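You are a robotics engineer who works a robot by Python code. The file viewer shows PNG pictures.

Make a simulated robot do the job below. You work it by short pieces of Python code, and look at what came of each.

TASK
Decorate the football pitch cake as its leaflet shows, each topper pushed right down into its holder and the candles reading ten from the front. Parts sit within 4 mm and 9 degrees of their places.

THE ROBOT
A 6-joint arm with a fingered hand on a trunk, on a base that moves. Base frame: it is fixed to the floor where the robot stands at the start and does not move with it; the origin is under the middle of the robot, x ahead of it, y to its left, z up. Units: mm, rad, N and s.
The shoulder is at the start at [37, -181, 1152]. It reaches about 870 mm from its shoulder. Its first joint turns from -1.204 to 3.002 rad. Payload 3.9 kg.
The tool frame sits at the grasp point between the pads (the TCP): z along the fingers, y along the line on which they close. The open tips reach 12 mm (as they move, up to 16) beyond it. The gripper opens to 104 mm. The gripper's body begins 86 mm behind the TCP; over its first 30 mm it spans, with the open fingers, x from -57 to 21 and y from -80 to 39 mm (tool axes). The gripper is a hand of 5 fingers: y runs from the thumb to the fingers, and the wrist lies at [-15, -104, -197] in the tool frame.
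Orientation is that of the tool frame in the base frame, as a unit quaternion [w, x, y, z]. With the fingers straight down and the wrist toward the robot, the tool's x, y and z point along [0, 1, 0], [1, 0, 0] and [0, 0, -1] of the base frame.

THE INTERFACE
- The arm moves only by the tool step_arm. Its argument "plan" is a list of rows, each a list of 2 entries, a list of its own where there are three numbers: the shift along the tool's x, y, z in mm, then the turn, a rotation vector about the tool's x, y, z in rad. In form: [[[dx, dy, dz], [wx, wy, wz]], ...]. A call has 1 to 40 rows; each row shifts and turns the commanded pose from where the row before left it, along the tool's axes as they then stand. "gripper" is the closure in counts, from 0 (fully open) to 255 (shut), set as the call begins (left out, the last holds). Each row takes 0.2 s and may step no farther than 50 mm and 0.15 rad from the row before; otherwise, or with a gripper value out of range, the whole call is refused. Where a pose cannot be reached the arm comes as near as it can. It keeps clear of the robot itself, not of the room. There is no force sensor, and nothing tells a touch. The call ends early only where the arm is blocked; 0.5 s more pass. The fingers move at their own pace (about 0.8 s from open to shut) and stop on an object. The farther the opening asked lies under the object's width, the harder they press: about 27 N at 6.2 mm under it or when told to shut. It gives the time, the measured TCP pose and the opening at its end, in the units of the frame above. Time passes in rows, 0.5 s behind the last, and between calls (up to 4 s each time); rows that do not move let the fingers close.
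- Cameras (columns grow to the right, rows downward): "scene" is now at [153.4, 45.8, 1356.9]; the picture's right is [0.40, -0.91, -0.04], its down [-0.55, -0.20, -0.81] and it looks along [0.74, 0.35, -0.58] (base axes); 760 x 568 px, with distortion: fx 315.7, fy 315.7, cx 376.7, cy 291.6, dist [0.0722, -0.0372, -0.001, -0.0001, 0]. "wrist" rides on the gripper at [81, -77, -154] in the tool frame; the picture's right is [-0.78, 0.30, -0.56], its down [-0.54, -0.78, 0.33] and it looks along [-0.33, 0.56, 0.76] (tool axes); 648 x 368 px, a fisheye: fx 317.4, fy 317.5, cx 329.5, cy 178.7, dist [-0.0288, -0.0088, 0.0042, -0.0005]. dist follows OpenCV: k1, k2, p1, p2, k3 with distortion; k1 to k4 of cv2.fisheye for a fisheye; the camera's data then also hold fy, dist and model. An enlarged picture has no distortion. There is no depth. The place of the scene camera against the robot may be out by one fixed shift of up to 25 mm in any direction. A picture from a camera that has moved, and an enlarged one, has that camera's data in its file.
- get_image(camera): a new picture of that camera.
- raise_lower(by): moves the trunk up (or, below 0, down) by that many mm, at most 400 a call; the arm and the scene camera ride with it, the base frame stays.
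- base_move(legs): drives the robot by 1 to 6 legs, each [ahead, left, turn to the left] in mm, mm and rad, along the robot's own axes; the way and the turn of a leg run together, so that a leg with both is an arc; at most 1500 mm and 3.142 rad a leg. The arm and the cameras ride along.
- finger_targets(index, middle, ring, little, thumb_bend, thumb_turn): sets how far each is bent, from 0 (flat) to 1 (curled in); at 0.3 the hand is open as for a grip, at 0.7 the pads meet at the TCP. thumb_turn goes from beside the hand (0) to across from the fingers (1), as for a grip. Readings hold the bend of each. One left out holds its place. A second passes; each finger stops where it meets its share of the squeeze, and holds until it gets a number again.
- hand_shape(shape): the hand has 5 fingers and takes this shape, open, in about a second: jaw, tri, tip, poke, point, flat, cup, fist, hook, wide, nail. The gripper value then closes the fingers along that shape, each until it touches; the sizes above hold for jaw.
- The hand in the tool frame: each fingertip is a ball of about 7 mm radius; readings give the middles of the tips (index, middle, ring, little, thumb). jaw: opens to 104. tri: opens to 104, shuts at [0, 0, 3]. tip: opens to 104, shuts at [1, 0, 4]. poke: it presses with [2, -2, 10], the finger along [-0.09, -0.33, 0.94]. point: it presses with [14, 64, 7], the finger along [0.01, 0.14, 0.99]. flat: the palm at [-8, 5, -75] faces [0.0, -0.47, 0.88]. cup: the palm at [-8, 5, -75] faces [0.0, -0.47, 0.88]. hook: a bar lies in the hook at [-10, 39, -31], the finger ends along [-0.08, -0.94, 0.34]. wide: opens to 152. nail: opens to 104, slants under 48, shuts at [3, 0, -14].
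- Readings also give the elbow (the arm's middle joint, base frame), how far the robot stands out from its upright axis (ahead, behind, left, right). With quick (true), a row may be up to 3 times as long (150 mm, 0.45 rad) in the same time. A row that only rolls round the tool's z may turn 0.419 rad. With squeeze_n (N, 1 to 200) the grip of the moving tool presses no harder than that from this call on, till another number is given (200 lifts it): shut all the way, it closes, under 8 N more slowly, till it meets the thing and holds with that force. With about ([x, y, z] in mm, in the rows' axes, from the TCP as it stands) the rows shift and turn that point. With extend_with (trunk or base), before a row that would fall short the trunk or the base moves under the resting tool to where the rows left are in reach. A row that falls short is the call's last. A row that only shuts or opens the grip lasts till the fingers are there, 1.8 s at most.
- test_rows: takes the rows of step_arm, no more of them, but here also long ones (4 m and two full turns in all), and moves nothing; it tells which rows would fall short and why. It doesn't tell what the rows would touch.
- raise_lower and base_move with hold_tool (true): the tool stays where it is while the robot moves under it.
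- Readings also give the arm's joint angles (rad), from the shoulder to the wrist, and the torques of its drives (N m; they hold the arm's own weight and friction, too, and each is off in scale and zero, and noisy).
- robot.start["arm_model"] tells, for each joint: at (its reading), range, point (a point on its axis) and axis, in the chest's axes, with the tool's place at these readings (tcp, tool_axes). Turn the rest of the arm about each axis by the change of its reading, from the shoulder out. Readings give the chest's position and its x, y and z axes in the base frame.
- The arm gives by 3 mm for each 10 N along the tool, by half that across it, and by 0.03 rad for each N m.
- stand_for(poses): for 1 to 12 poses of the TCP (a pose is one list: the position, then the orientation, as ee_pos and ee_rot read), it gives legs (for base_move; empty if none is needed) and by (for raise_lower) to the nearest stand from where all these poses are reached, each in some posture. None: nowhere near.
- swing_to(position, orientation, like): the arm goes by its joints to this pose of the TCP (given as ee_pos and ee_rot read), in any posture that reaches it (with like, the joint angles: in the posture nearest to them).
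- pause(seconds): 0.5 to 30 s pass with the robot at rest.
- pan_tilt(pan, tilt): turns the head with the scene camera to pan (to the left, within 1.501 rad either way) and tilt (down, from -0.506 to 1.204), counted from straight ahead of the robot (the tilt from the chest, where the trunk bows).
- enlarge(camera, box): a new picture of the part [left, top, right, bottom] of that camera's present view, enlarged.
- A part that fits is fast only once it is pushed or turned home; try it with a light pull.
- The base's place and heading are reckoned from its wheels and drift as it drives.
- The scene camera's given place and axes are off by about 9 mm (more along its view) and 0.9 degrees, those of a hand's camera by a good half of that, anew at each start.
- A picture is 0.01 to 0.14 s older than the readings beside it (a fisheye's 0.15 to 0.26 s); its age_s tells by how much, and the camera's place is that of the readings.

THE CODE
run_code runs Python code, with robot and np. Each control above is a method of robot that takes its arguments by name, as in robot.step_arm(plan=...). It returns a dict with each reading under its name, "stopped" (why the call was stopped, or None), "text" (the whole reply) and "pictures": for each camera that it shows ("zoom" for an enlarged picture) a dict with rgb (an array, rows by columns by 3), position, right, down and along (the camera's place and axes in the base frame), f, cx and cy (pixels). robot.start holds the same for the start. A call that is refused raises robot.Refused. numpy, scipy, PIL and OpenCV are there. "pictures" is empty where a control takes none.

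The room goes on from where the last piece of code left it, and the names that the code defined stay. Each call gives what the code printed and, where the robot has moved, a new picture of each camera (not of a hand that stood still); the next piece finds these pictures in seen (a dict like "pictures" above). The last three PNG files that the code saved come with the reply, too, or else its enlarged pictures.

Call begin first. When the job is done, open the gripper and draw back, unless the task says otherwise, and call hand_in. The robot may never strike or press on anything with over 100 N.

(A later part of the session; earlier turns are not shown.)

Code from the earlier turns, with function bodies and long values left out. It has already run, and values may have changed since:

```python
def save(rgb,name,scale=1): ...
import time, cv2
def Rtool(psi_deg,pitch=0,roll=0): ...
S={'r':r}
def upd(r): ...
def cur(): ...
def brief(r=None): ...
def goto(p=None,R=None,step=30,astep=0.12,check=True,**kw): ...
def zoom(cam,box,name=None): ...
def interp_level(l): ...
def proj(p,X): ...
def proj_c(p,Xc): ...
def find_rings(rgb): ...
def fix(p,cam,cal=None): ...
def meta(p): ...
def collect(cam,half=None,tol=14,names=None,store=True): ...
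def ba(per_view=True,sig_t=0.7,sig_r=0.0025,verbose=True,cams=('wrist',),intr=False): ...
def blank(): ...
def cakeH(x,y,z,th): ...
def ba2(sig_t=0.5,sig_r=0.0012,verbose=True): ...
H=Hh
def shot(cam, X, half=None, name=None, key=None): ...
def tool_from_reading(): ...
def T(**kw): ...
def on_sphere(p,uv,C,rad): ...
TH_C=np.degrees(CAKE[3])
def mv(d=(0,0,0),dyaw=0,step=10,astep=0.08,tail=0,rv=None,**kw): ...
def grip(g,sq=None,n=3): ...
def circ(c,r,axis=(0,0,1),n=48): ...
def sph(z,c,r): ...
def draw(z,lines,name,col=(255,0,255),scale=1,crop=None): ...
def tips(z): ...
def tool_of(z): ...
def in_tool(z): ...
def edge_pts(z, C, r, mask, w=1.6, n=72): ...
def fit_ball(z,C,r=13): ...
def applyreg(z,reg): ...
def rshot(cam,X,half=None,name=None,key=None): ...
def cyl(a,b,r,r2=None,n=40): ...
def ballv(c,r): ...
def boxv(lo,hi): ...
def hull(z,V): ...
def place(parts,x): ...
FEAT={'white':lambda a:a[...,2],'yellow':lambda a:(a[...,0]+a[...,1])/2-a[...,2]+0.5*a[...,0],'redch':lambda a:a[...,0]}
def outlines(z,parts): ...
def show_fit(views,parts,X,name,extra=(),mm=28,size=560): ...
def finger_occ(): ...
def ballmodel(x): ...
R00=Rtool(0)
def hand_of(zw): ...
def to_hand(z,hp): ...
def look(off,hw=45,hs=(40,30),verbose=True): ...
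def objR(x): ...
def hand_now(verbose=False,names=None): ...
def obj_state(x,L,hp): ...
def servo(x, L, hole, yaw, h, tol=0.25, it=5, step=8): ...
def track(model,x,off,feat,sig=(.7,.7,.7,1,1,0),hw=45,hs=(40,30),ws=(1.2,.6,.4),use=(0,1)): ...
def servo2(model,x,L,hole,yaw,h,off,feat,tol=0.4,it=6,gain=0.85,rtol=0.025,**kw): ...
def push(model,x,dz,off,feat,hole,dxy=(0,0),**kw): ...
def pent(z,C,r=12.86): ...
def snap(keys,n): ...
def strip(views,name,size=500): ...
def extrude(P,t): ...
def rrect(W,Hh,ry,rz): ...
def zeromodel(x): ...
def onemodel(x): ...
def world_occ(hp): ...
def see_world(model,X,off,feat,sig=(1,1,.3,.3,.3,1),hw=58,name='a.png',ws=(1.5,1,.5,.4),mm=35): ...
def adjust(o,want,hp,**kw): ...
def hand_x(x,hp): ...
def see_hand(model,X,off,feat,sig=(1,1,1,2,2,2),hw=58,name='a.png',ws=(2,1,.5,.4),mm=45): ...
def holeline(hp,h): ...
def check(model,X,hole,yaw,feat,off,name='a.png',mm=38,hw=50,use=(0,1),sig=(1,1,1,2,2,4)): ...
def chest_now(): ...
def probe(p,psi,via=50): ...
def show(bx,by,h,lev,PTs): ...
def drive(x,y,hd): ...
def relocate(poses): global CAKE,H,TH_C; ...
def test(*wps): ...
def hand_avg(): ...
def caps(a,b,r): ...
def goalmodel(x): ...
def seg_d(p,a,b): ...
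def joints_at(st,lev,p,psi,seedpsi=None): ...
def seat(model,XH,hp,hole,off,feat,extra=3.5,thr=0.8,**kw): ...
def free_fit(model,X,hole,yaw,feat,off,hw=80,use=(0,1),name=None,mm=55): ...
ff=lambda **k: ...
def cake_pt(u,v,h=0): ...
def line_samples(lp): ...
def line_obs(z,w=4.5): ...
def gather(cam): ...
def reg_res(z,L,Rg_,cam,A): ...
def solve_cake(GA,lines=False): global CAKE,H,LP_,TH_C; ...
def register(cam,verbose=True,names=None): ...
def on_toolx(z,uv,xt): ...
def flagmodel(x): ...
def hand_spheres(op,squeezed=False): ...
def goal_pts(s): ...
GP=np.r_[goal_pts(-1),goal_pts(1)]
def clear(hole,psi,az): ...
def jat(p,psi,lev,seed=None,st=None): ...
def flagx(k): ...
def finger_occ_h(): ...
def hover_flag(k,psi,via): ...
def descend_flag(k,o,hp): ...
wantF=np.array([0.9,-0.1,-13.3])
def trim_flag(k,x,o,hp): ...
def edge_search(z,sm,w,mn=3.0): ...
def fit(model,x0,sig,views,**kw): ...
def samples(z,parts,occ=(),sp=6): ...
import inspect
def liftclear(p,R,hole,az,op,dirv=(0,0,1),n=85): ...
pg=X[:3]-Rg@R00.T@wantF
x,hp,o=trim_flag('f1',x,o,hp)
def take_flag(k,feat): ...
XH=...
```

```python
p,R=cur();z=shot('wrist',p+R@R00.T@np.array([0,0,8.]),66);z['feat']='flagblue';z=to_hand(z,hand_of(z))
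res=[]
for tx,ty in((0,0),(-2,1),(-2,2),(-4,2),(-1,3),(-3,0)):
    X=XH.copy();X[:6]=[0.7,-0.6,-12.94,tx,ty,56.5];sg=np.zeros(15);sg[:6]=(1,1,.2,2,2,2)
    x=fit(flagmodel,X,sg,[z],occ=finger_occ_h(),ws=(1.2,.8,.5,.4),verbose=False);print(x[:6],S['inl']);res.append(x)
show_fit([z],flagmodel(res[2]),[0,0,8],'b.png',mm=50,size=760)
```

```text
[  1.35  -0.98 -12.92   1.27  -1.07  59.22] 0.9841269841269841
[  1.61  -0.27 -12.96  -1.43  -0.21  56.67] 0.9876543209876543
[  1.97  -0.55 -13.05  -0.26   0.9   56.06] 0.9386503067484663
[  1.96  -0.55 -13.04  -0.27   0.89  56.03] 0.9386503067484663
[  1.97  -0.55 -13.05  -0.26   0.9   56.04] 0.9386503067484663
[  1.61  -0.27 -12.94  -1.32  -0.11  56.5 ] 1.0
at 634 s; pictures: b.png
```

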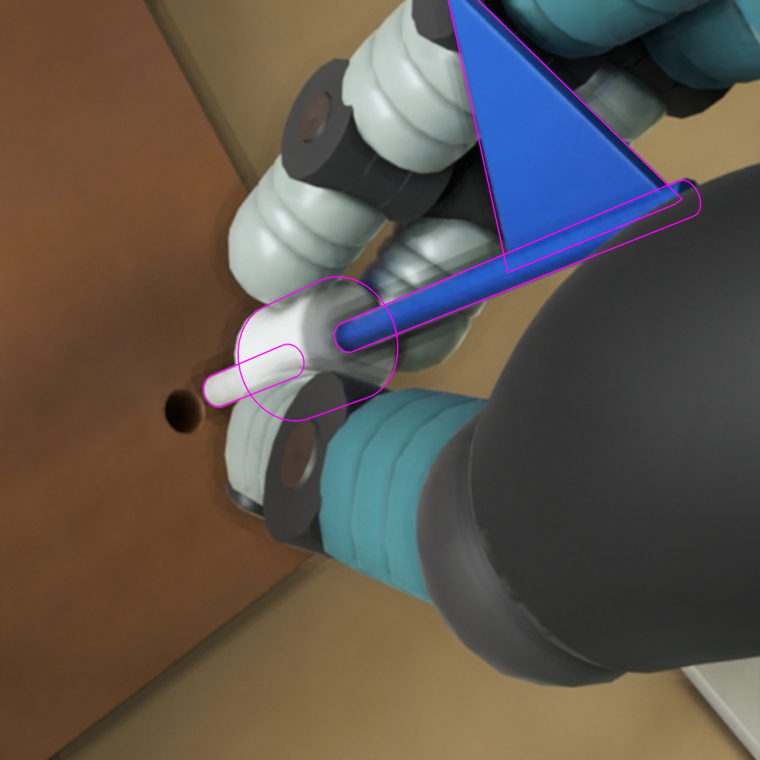

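```python
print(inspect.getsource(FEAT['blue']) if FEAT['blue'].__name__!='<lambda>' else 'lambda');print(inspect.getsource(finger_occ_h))
z2={k:v for k,v in z.items() if k not in('pf','_c')};z2['feat']=None
XH=res[2].copy();x=fit(flagmodel,XH,sg,[z2],occ=finger_occ_h(),ws=(1,.5,.4),verbose=True)
print(H['BR'])
p=cur()[0]
test((p+[0,0,25],126,3),(p+[5,0,75],115,4),([680,270,960],90,8),([760,180,960],55,8))
for p_,s_ in(([760,180,960],55),(H['BR']+[0,0,100],35),(H['BR']+[0,0,13],35)):print(jat(p_,s_,190),jat(p_,s_,100))
```

```text
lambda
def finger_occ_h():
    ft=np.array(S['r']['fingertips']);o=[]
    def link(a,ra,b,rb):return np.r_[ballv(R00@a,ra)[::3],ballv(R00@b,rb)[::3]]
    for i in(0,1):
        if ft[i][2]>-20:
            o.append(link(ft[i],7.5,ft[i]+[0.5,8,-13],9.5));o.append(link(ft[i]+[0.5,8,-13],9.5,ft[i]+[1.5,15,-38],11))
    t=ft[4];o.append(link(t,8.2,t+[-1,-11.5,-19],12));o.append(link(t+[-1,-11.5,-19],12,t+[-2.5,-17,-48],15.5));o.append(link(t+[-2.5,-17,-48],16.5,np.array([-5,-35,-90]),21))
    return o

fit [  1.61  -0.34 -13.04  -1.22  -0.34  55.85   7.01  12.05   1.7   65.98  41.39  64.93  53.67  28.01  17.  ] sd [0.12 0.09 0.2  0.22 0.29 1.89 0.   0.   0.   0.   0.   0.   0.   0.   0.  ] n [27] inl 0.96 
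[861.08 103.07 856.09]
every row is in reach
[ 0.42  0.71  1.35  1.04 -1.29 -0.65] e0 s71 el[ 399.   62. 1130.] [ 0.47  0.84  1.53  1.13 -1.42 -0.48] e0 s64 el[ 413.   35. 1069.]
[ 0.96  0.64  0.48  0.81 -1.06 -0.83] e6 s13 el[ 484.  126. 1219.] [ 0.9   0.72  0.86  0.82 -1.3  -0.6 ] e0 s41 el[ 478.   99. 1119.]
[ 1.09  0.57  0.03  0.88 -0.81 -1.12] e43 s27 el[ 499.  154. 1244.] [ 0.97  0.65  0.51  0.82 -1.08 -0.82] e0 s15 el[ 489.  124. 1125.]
at 634 s; pictures: scene, wrist
```

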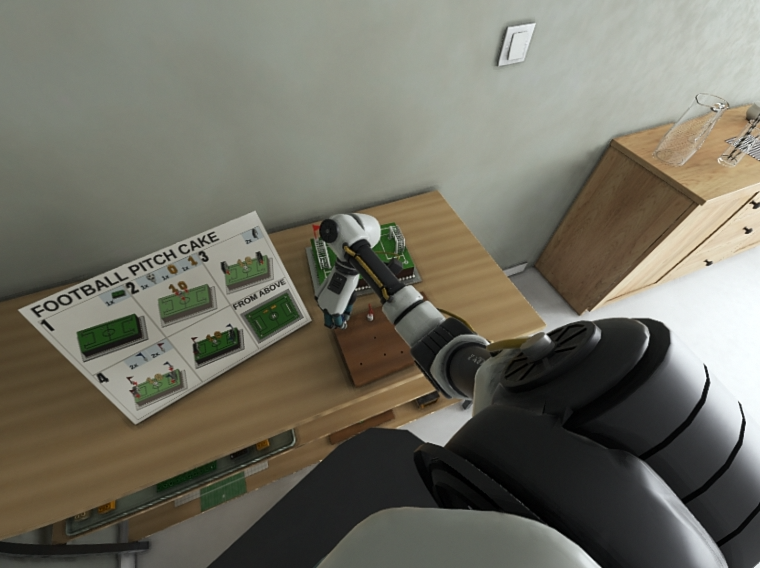

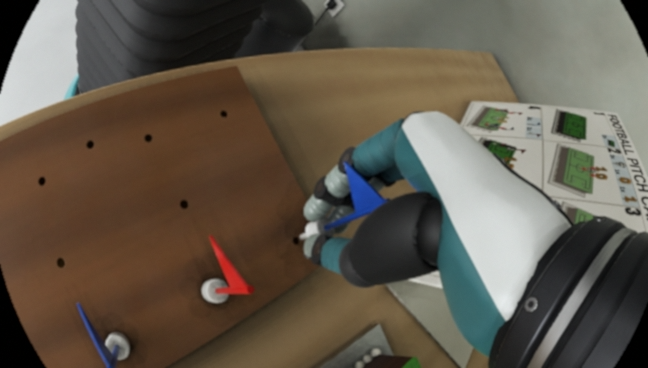

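```python
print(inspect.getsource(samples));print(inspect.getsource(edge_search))
for lev in(100,70,40,10):print(lev,jat([760,180,960],55,lev),jat(H['BR']+[0,0,100],35,lev),jat(H['BR']+[0,0,13],35,lev))
```

```text
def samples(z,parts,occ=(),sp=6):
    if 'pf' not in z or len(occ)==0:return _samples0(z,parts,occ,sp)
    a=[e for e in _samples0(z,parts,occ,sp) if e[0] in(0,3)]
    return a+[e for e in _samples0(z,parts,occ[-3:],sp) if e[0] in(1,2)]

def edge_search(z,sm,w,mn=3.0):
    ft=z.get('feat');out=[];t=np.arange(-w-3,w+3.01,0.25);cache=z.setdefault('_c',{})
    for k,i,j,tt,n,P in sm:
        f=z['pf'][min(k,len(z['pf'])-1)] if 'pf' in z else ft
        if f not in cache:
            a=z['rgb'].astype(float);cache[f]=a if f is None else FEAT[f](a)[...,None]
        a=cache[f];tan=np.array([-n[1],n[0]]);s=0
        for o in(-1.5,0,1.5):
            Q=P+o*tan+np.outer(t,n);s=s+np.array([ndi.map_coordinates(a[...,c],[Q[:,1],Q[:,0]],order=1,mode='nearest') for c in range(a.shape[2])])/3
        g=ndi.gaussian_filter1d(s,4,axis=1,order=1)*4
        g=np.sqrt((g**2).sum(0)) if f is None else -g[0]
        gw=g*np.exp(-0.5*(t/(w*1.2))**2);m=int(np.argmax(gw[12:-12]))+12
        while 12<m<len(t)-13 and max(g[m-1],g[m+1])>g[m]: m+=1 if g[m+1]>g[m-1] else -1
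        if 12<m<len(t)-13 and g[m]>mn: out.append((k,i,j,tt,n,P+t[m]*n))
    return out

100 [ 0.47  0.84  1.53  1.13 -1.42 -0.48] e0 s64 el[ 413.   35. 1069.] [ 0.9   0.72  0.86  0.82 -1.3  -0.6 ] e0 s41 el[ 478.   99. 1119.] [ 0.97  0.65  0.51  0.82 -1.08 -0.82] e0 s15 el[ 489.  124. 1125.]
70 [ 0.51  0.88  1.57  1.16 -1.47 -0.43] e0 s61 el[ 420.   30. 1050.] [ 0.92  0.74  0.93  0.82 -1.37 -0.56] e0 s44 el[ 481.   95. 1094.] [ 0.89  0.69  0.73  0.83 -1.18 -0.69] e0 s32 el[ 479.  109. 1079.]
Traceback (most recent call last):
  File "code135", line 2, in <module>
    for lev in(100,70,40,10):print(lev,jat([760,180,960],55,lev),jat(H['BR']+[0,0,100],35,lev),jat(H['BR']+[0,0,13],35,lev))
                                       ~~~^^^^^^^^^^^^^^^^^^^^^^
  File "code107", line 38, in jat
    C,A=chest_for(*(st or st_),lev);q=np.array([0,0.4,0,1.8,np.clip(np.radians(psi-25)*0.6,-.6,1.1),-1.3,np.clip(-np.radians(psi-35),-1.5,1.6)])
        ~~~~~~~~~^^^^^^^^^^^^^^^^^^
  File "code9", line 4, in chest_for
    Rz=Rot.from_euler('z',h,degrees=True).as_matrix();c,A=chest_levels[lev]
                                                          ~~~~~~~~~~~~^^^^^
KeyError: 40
at 634 s; pictures: none, as the robot has not moved
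```

```python
p=cur()[0]
goto(p+[0,0,25],Rtool(126),step=8,astep=0.05);goto(p+[5,0,75],Rtool(115),step=12,astep=0.06);goto([680,270,960],Rtool(90),step=18,astep=0.08)
goto([770,200,962],Rtool(55),step=18,astep=0.08);brief()
r=upd(robot.raise_lower(by=-120,hold_tool=True));brief()
test((H['BR']+[0,0,104],35,8),(H['BR']+[0,0,10],35,8))
```

```text
t 640.9 pos [770.8, 199.5, 963.3] psi 54.7 z [  -0.1    0.3 -100. ] open 4.9 q [0.497, 0.641, 0.0, 1.3, 0.965, -1.325, -0.646] stop None
t 643.4 pos [770.8, 199.2, 963.5] psi 54.8 z [  -0.3    0.3 -100. ] open 4.9 q [0.614, 0.782, 0.0, 1.539, 1.068, -1.536, -0.433] stop None
every row is in reach
at 643 s; pictures: scene, wrist
```

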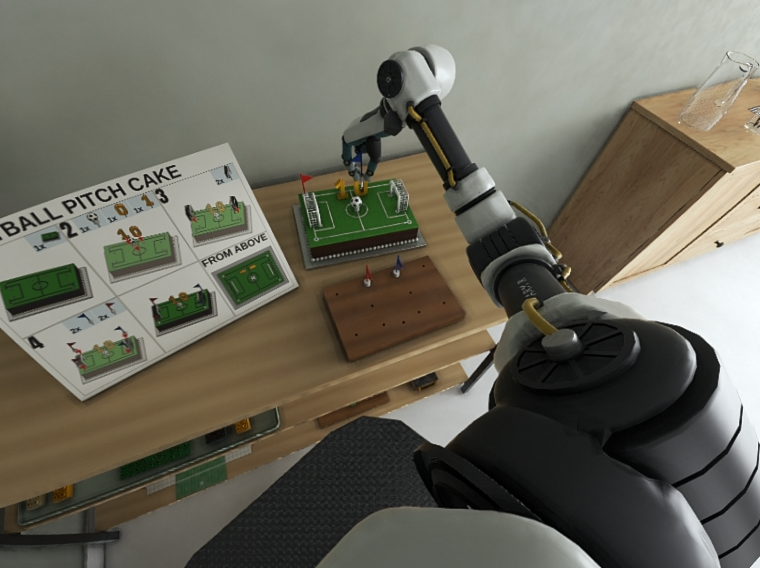

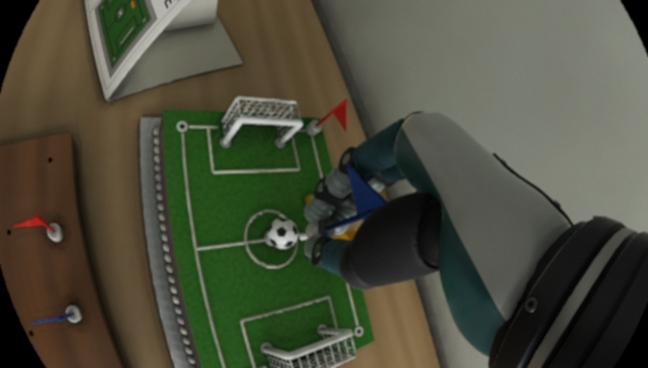

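```python
test(([752,168,962],75,4),([752,168,932],75,3))
goto([752,168,962],Rtool(75),step=12,astep=0.08);goto([752,168,932],Rtool(75),step=8);brief()
KB=dict(hw=68,hs=(44,33),sig=(.7,.7,.3,1.5,1.5,2),ws=(1.2,.8,.6,.4))
OFFB=[0,0,10]
X=XH.copy();X[:6]=[1.8,-0.45,-13.0,-0.8,0.4,56]
XH,w,s,hp=track(flagmodel,X,OFFB,'flagblue',**KB);print(XH[:6],S['sd'][:6],S['inl'])
show_fit([w,s],flagmodel(XH),[0,0,10],'a.png',mm=48)
```

```text
every row is in reach
t 646.4 pos [751.8, 168.3, 932.5] psi 75.1 z [   0.2   -0.  -100. ] open 4.9 q [0.604, 0.848, 0.0, 1.398, 1.3, -1.606, -0.853] stop None
[  1.24  -0.42 -12.85   1.62   1.01  58.75] [0.03 0.04 0.05 0.07 0.04 0.18] 0.8805970149253731
at 647 s; pictures: scene, wrist, a.png
```

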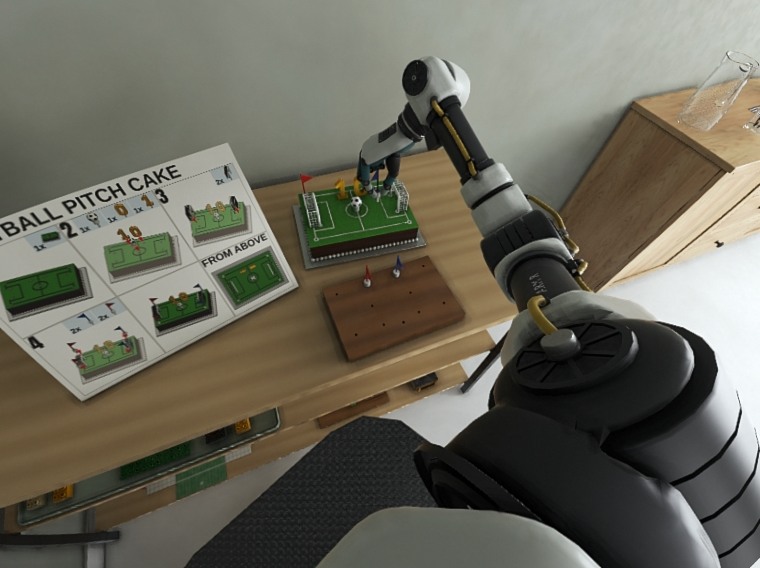

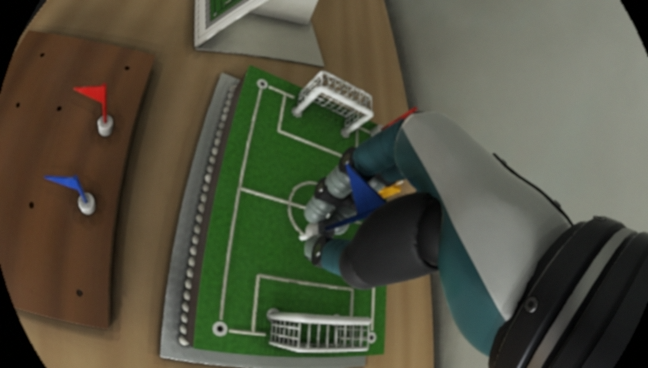

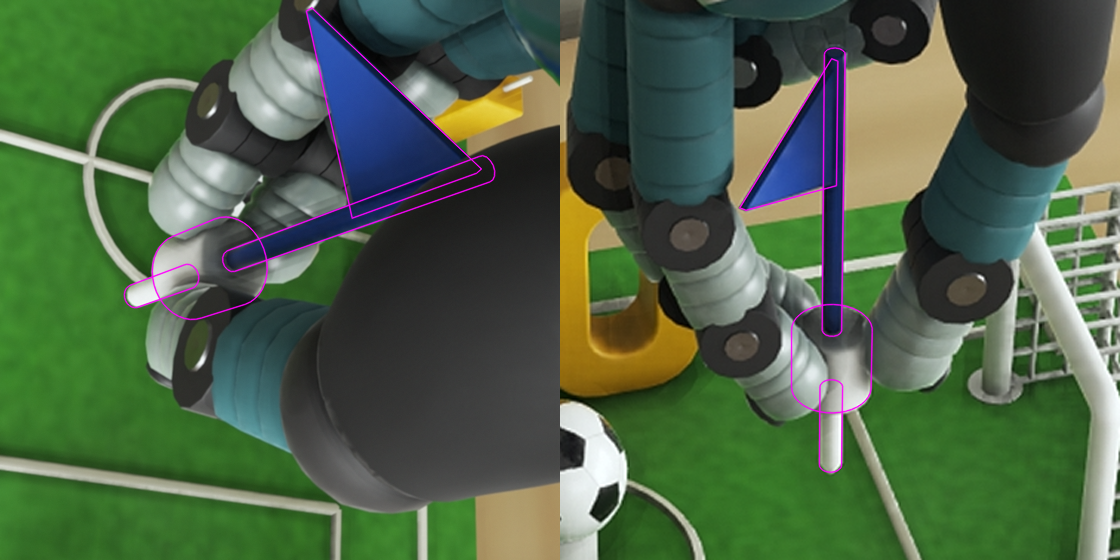

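```python
print(len(GP),GP[:,:3].min(0),GP[:,:3].max(0))
def gclear(hole,psi,XH,op,sq,hs=range(0,61,5)):
    R=Rtool(psi);p=hole-R@R00.T@XH[:3];Sx=hand_spheres(op,sq);out=[]
    for d in hs:
        W=Sx[:,:3]@R.T+p+[0,0,d];D=np.linalg.norm(W[:,None]-GP[None,:,:3],axis=2)-Sx[:,3:]-GP[None,:,3];out.append(D.min())
    return np.array(out)
for psi in(32.7,35):print(psi,gclear(H['BR'],psi,XH,0,True),gclear(H['BR'],psi,XH,4,False))
psiP=35;R=Rtool(psiP);pP=H['BR']-R@R00.T@XH[:3]
goto(cur()[0]+[0,0,32],step=10);goto(pP+[0,0,95],R,step=15,astep=0.08);goto(pP+[0,0,45],R,step=8);brief()
XH,w,s,hp=track(flagmodel,XH,OFFB,'flagblue',**KB);o,Ro,tip=obj_state(XH,17.6,hp);print(XH[:6],'tip',tip-H['BR'],'axis',Ro[:2,2]*57.3,S['inl'])
show_fit([w,s],flagmodel(XH),[0,0,0],'a.png',mm=48,extra=[holeline(hp,H['BR'])])
```

```text
1662 [753.39  94.54 856.09] [819.24 331.96 900.09]
32.7 [ 5.01  5.86  6.76  7.72  8.72 10.35 12.71 15.22 17.85 20.58 23.38 26.25 29.4 ] [ 3.81  4.45  5.15  5.91  6.74  8.52 10.69 13.03 15.5  18.1  20.81 23.71 27.08]
35 [ 6.17  6.95  7.78  8.67  9.61 11.18 13.42 15.83 18.36 21.   23.73 26.53 29.66] [ 5.17  5.75  6.39  7.09  7.85  9.54 11.56 13.75 16.11 18.61 21.23 24.1  27.43]
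t 652.4 pos [859.5, 103.1, 913.5] psi 34.6 z [   0.4   -0.  -100. ] open 3.8 q [0.866, 0.73, 0.0, 0.925, 0.829, -1.295, -0.565] stop None
[  1.55  -0.66 -13.18   1.55  -0.4   56.9 ] tip [ 0.12  0.53 25.57] axis [ 0.35 -1.34] 0.8801261829652997
at 653 s; pictures: scene, wrist, a.png
```

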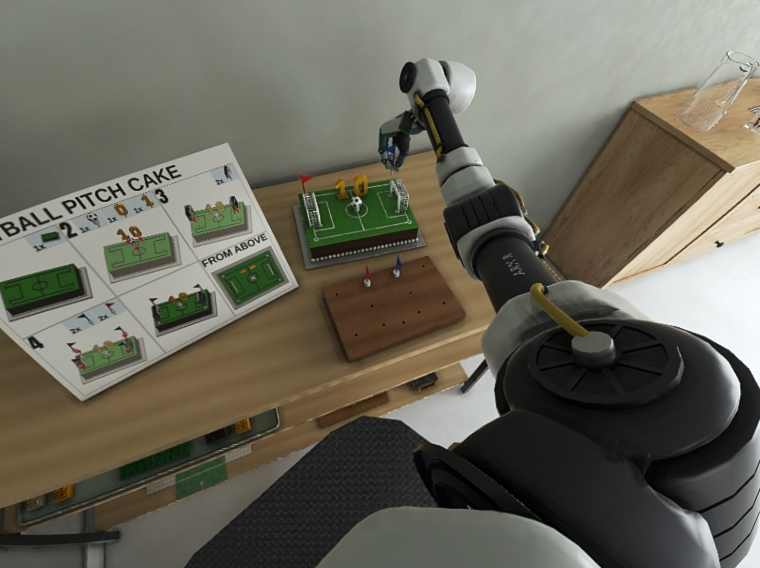

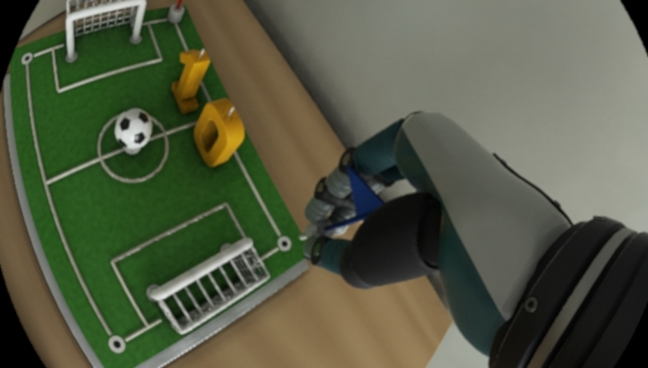

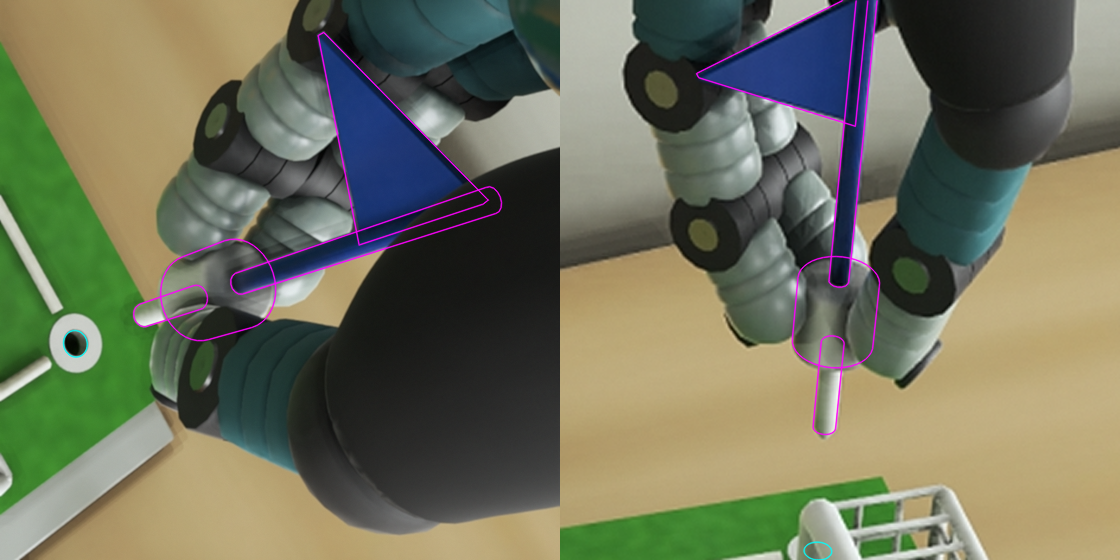

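```python
KBZ=dict(hw=68,hs=(44,33),sig=(.7,.7,.03,1.5,1.5,1),ws=(1.2,.8,.6,.4))
XH[2]=-13.0
ok,XH,w,s,hp=servo2(flagmodel,XH,17.6,H['BR'],TH_C+90.5,7,OFFB,'flagblue',tol=1.2,it=2,rtol=0.035,**KBZ)
XH[14]=17
ok,XH,w,s,hp=servo2(flagmodel,XH,17.6,H['BR'],TH_C+90.5,1.8,OFFB,'flagblue',tol=0.5,it=8,gain=0.6,rtol=0.05,use=(0,),**KBZ)
print(ok)
show_fit([w,s],flagmodel(XH),[0,0,-22],'a.png',mm=20,extra=[holeline(hp,H['BR'])])
```

```text
tip err [ -0.2   -0.82 -18.91] rot err [-1.44 -0.3   0.37] x [  1.43  -0.58 -12.99   1.59  -0.48  56.92]
 tip err [ 0.74 -0.6   0.37] rot err [ 0.59 -2.22 -0.56] x [  1.1   -0.27 -12.98   2.4    1.76  57.6 ]
 tip err [-0.07  0.45 -0.01] rot err [0.13 0.68 0.19] x [  1.27  -0.68 -12.96   1.93   1.2   57.34]
 tip err [-2.74  1.1  -5.29] rot err [ 0.63  2.64 -0.  ] x [  2.79  -2.16 -12.96   0.41  -0.14  57.54]
 tip err [-1.5   0.53  0.53] rot err [0.23 0.71 0.46] x [  3.19  -2.6  -12.96  -0.18  -0.59  57.1 ]
 tip err [-0.2   0.31  0.07] rot err [0.42 0.84 0.72] x [  3.2   -2.85 -12.96  -0.44  -0.56  56.83]
True
at 659 s; pictures: scene, wrist, a.png
```

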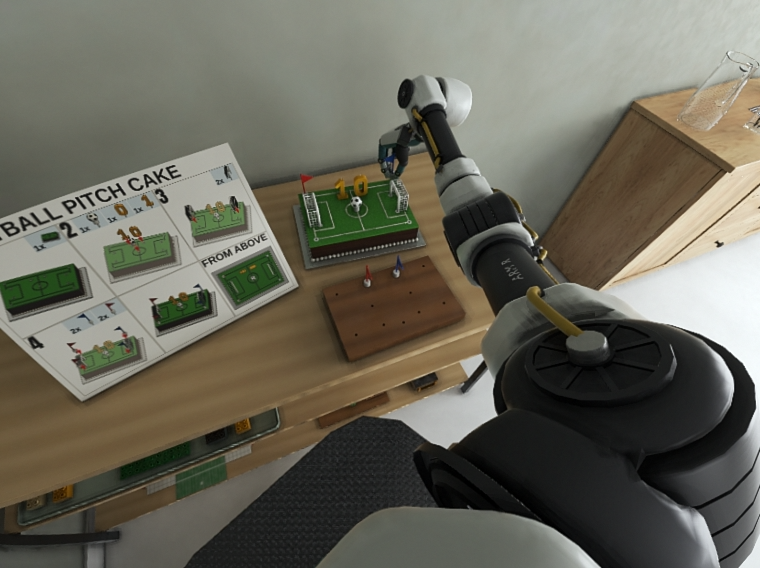

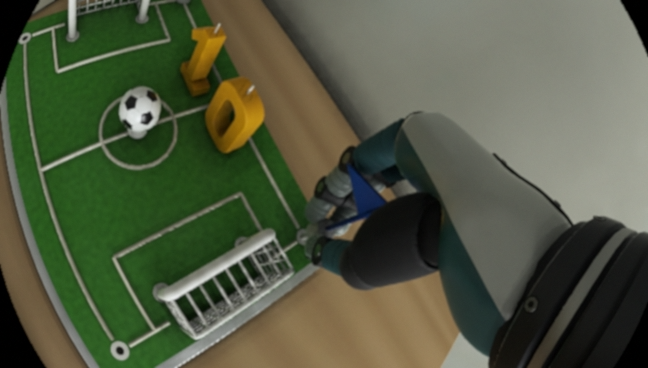

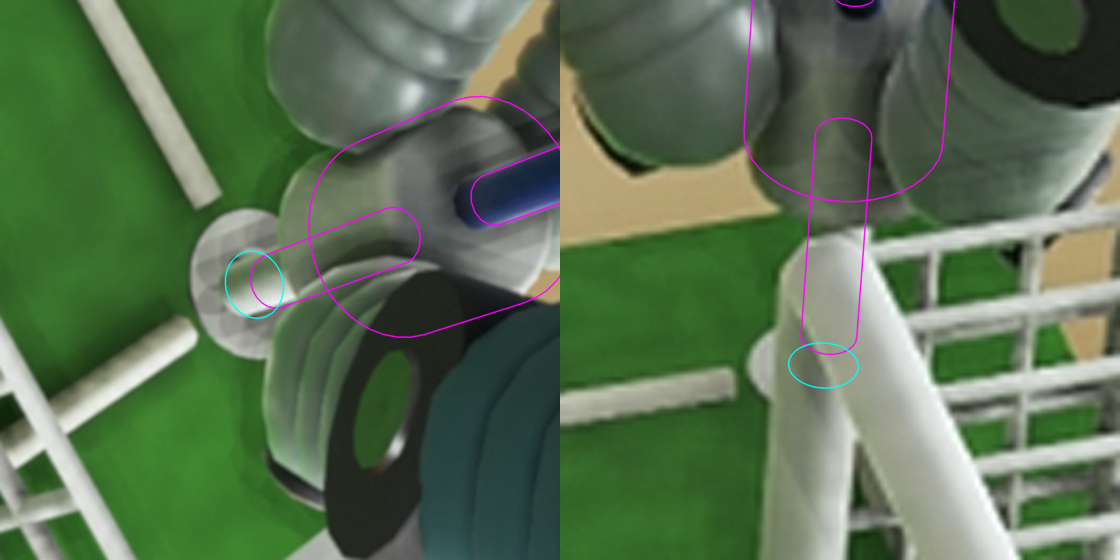

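```python
XB=XH.copy();XB[:6]=[1.25,-0.55,-12.96,1.8,1.0,57.5];XB[14]=17.3
o,Ro,tip=obj_state(XB,17.6,hp);print('tip',tip-H['BR'],'axis',Ro[:2,2]*57.3)
show_fit([w,s],flagmodel(XB),[0,0,-18],'a.png',mm=22,extra=[holeline(hp,H['BR'])])
show_fit([w,s],flagmodel(XB),[0,0,10],'b.png',mm=48,extra=[holeline(hp,H['BR'])])
```

```text
tip [-3.48  0.79  1.72] axis [ 1.71 -0.54]
at 659 s; pictures: a.png, b.png
```

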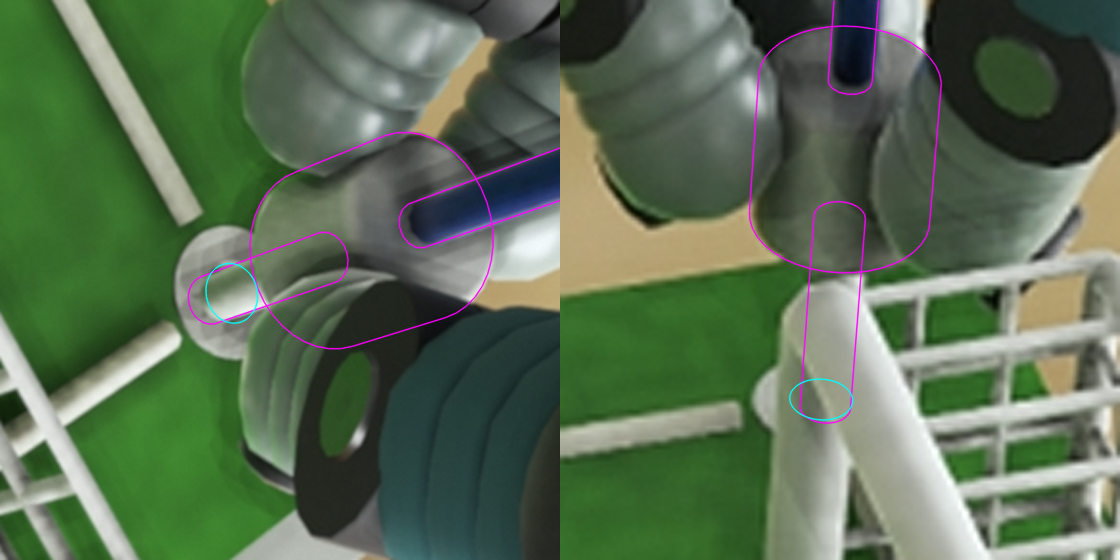

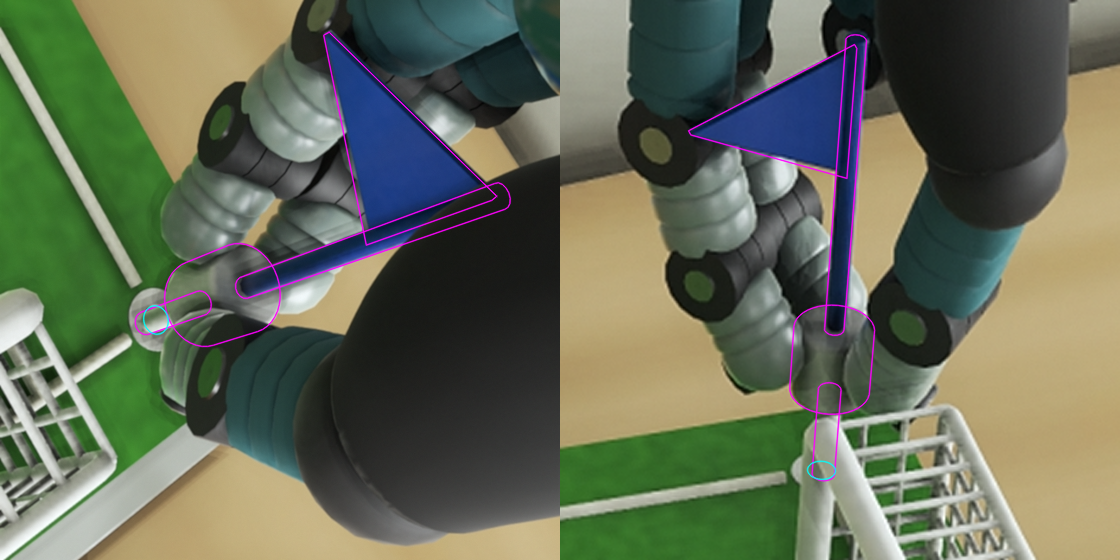

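```python
show_fit([w],[],[0,0,-24],'a.png',mm=12) if False else None
def raw(z,X,mm,name,size=640):
    ppm=z['f']/((np.array(X)-z['position'])@z['along']);hw=int(mm*ppm);c=proj(z,np.array([X],float))[0].round().astype(int)
    im=z['rgb'][max(0,c[1]-hw):c[1]+hw,max(0,c[0]-hw):c[0]+hw];return cv2.resize(im,(size,size),interpolation=cv2.INTER_CUBIC)
a=raw(w,[0,0,-24],14,None)
mv([0,0,6],step=1.5,tail=1)
w,s,hp=look(OFFB,68,(44,33))
b=raw(w,[0,0,-24],14,None);save(np.hstack([a,b]),'a.png')
o,Ro,tip=obj_state(XB,17.6,hp);print('tip',tip-H['BR'],'axis',Ro[:2,2]*57.3)
show_fit([w,s],flagmodel(XB),[0,0,-18],'b.png',mm=22,extra=[holeline(hp,H['BR'])])
```

```text
reg wrist 116 ['FR'] [-0.42  0.47  0.38] [-0.13 -0.02  0.03] res 0.35
reg scene 174 ['FL', 'FR'] [-0.19 -0.08  0.26] [-0.    0.01  0.01] res 0.20
tip [-4.1   0.85  8.13] axis [ 1.7  -0.52]
at 661 s; pictures: scene, wrist, a.png, b.png
```

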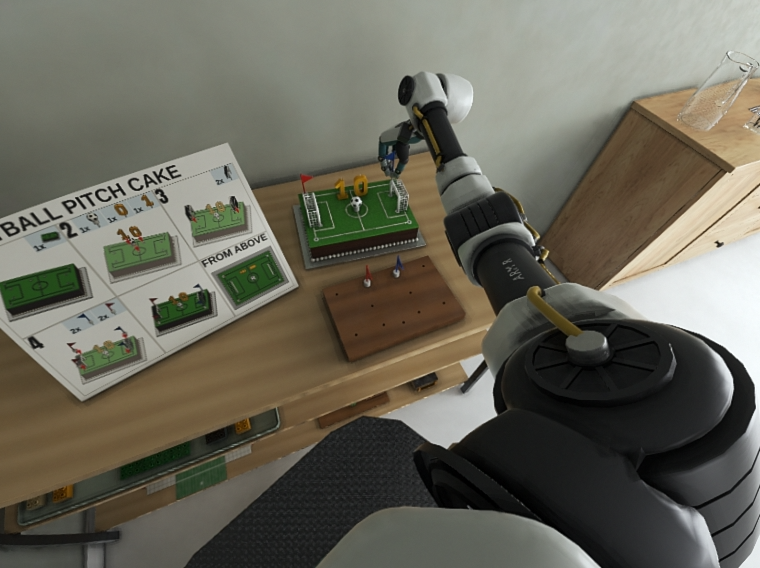

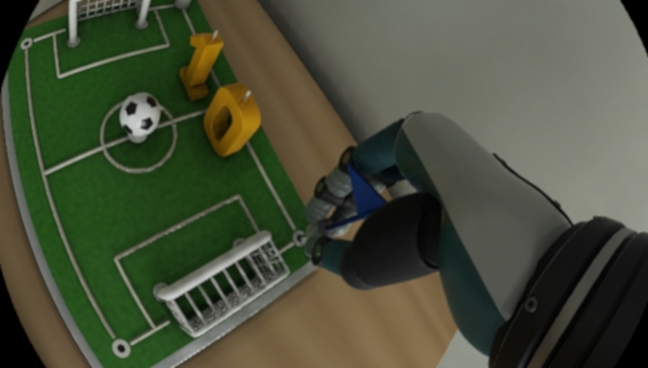

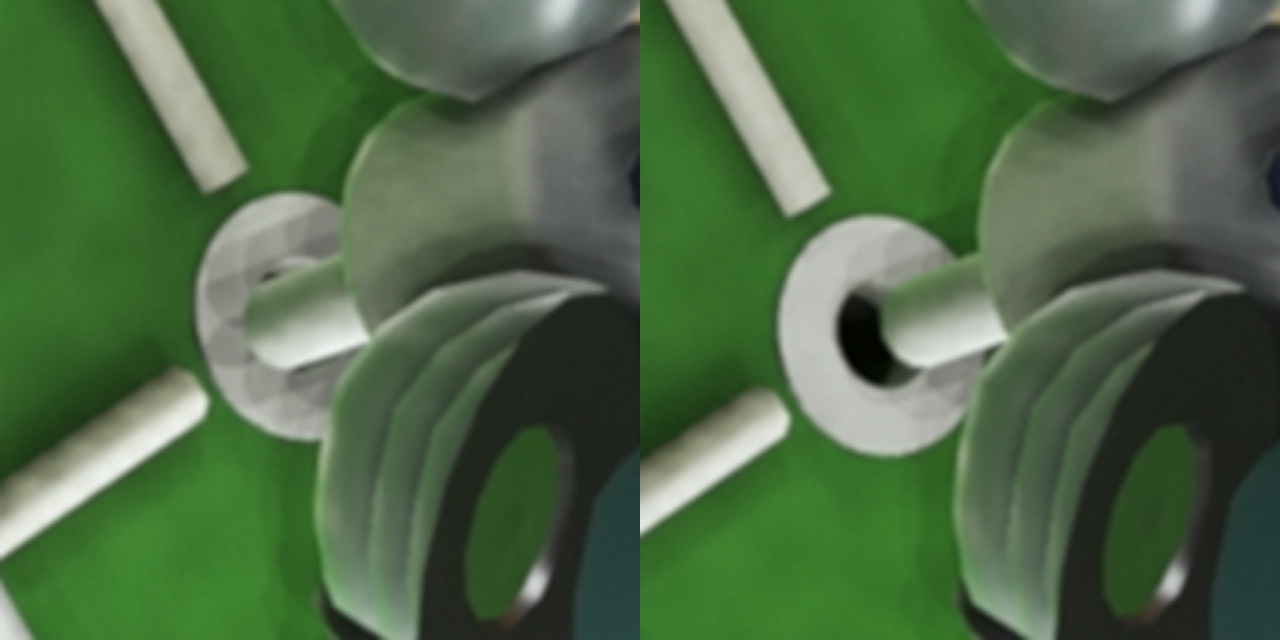

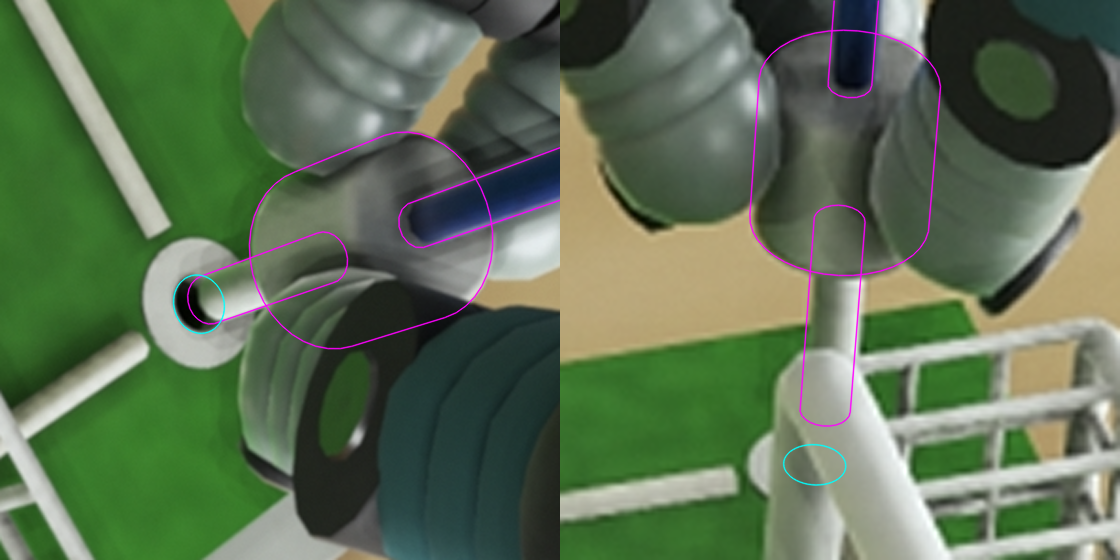

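```python
mv([3,-0.6,14],step=4,tail=1)
X=XB.copy();X[:6]=[1.55,-0.7,-13.0,1.5,-0.2,57.3];X[14]=17
X1,w,s,hp=track(flagmodel,X,OFFB,'flagblue',hw=68,hs=(44,33),sig=(.5,.5,.15,1,1,1),ws=(.8,.6,.4));o,Ro,tip=obj_state(X1,17.6,hp)
print(X1[:6],'tip',tip-H['BR'],'axis',Ro[:2,2]*57.3,S['inl'],'tip in hand',hp[1].T@(tip-hp[0]))
show_fit([w,s],flagmodel(X1),[0,0,-18],'a.png',mm=22,extra=[holeline(hp,H['BR'])])
show_fit([w,s],flagmodel(X1),[0,0,10],'b.png',mm=48,extra=[holeline(hp,H['BR'])])
```

```text
[  1.45  -1.26 -12.86   0.74   0.71  57.65] tip [-0.29 -0.94 22.95] axis [0.89 0.17] 0.788 tip in hand [  1.23  -1.03 -30.46]
at 663 s; pictures: scene, wrist, a.png, b.png
```

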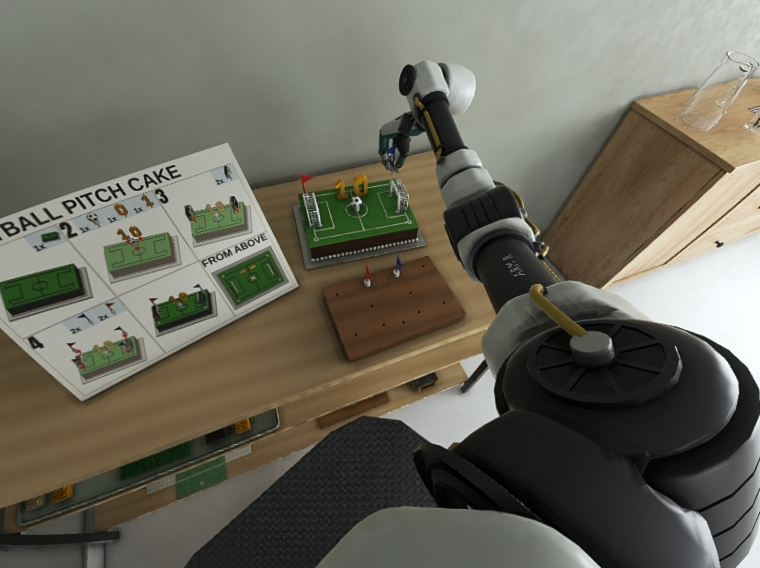

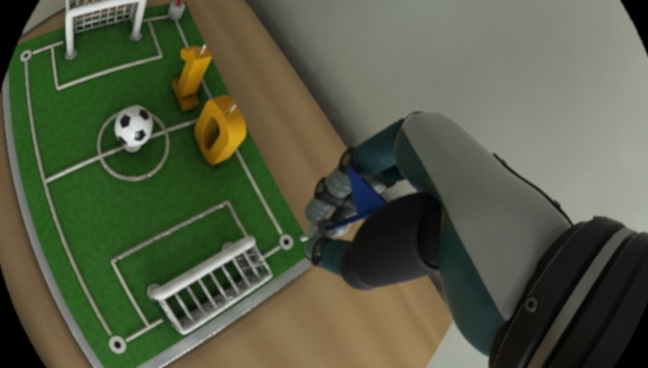

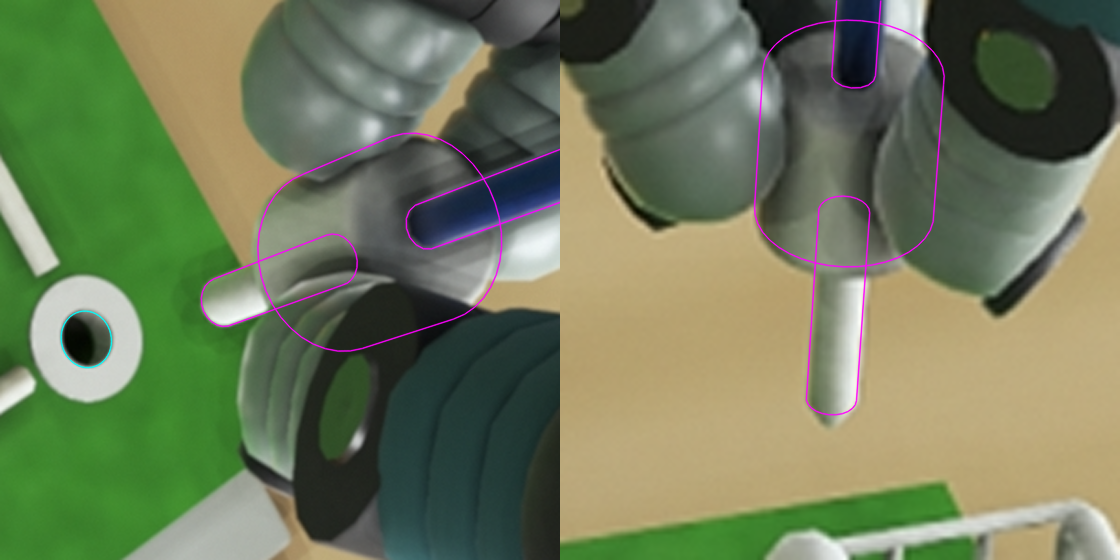

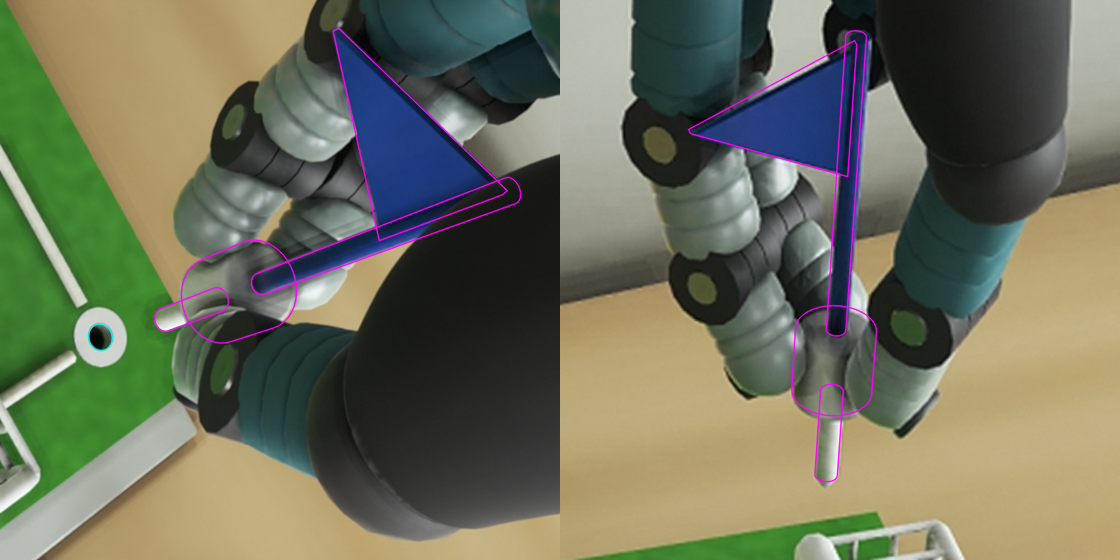

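```python
XH=X1.copy();XH[:3]+=[0.1,0.05,-0.3]
KFIX=dict(hw=68,hs=(44,33),sig=(.01,.01,.01,.01,.01,.01),ws=(.4,))
ok,XH,w,s,hp=servo2(flagmodel,XH,17.6,H['BR'],TH_C+90.5,7,OFFB,'flagblue',tol=1.2,it=2,rtol=0.035,**KFIX)
ok,XH,w,s,hp=servo2(flagmodel,XH,17.6,H['BR'],TH_C+90.5,2.0,OFFB,'flagblue',tol=0.5,it=8,gain=0.6,rtol=0.05,**KFIX)
print(ok)
show_fit([w,s],flagmodel(XH),[0,0,-22],'a.png',mm=20,extra=[holeline(hp,H['BR'])])
```

```text
tip err [  0.26   0.79 -15.58] rot err [ 0.17 -0.88 -0.09] x [  1.54  -1.22 -13.15   0.75   0.7   57.65]
 tip err [-0.75 -0.52 -0.45] rot err [ 0.15 -0.87 -0.1 ] x [  1.53  -1.24 -13.15   0.77   0.7   57.65]
 tip err [-0.77 -0.44 -5.48] rot err [ 0.14 -0.87 -0.09] x [  1.52  -1.26 -13.14   0.78   0.69  57.65]
 tip err [ 1.26  0.19 -0.22] rot err [ 0.14 -0.85 -0.09] x [  1.51  -1.28 -13.14   0.79   0.68  57.66]
 tip err [0.11 0.43 0.11] rot err [ 0.1  -0.85 -0.09] x [  1.49  -1.3  -13.13   0.8    0.67  57.66]
True
at 668 s; pictures: scene, wrist, a.png
```

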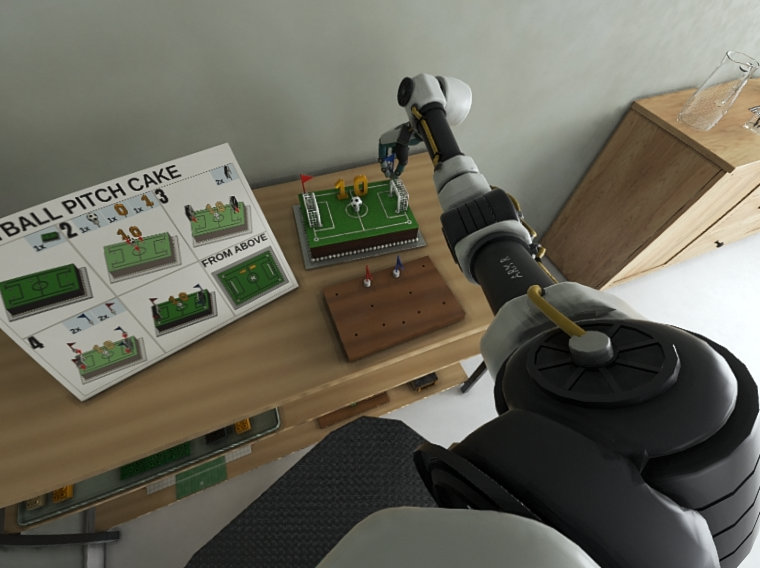

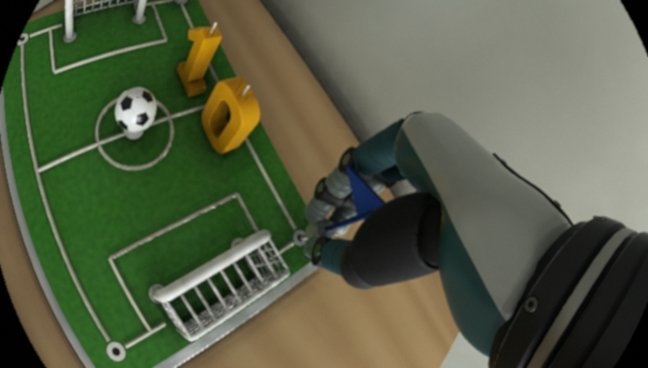

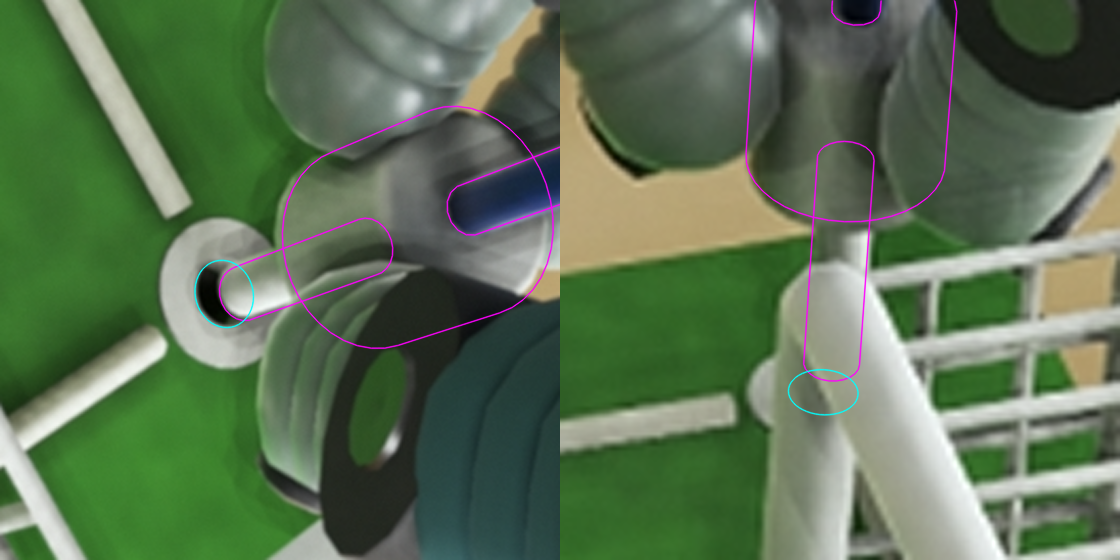

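```python
XB=XH.copy();mv([0,0.2,-6],step=1.5,tail=1);XH[14]=9
XH,w,s,hp=track(flagmodel,XH,OFFB,'flagblue',hw=68,hs=(44,33),sig=(.4,.4,.1,1.5,1.5,1),ws=(1.5,.8,.6,.4));o,Ro,tip=obj_state(XH,17.6,hp);print(XH[:6],'base',o-H['BR'],'tip',tip-H['BR'],'axis',Ro[:2,2]*57.3,S['r']['joint torques'])
show_fit([w,s],flagmodel(XH),[0,0,-18],'a.png',mm=20,extra=[holeline(hp,H['BR'])])
show_fit([w,s],flagmodel(XH),[0,0,10],'b.png',mm=48,extra=[holeline(hp,H['BR'])])
```

```text
[  1.35  -1.01 -13.07   1.29   0.73  60.46] base [-0.12  0.14 13.23] tip [-0.48  0.22 -4.36] axis [ 1.17 -0.26] [15.32, 8.58, -1.29, 7.12, -0.41, 0.49, -0.11]
at 669 s; pictures: scene, wrist, a.png, b.png
```

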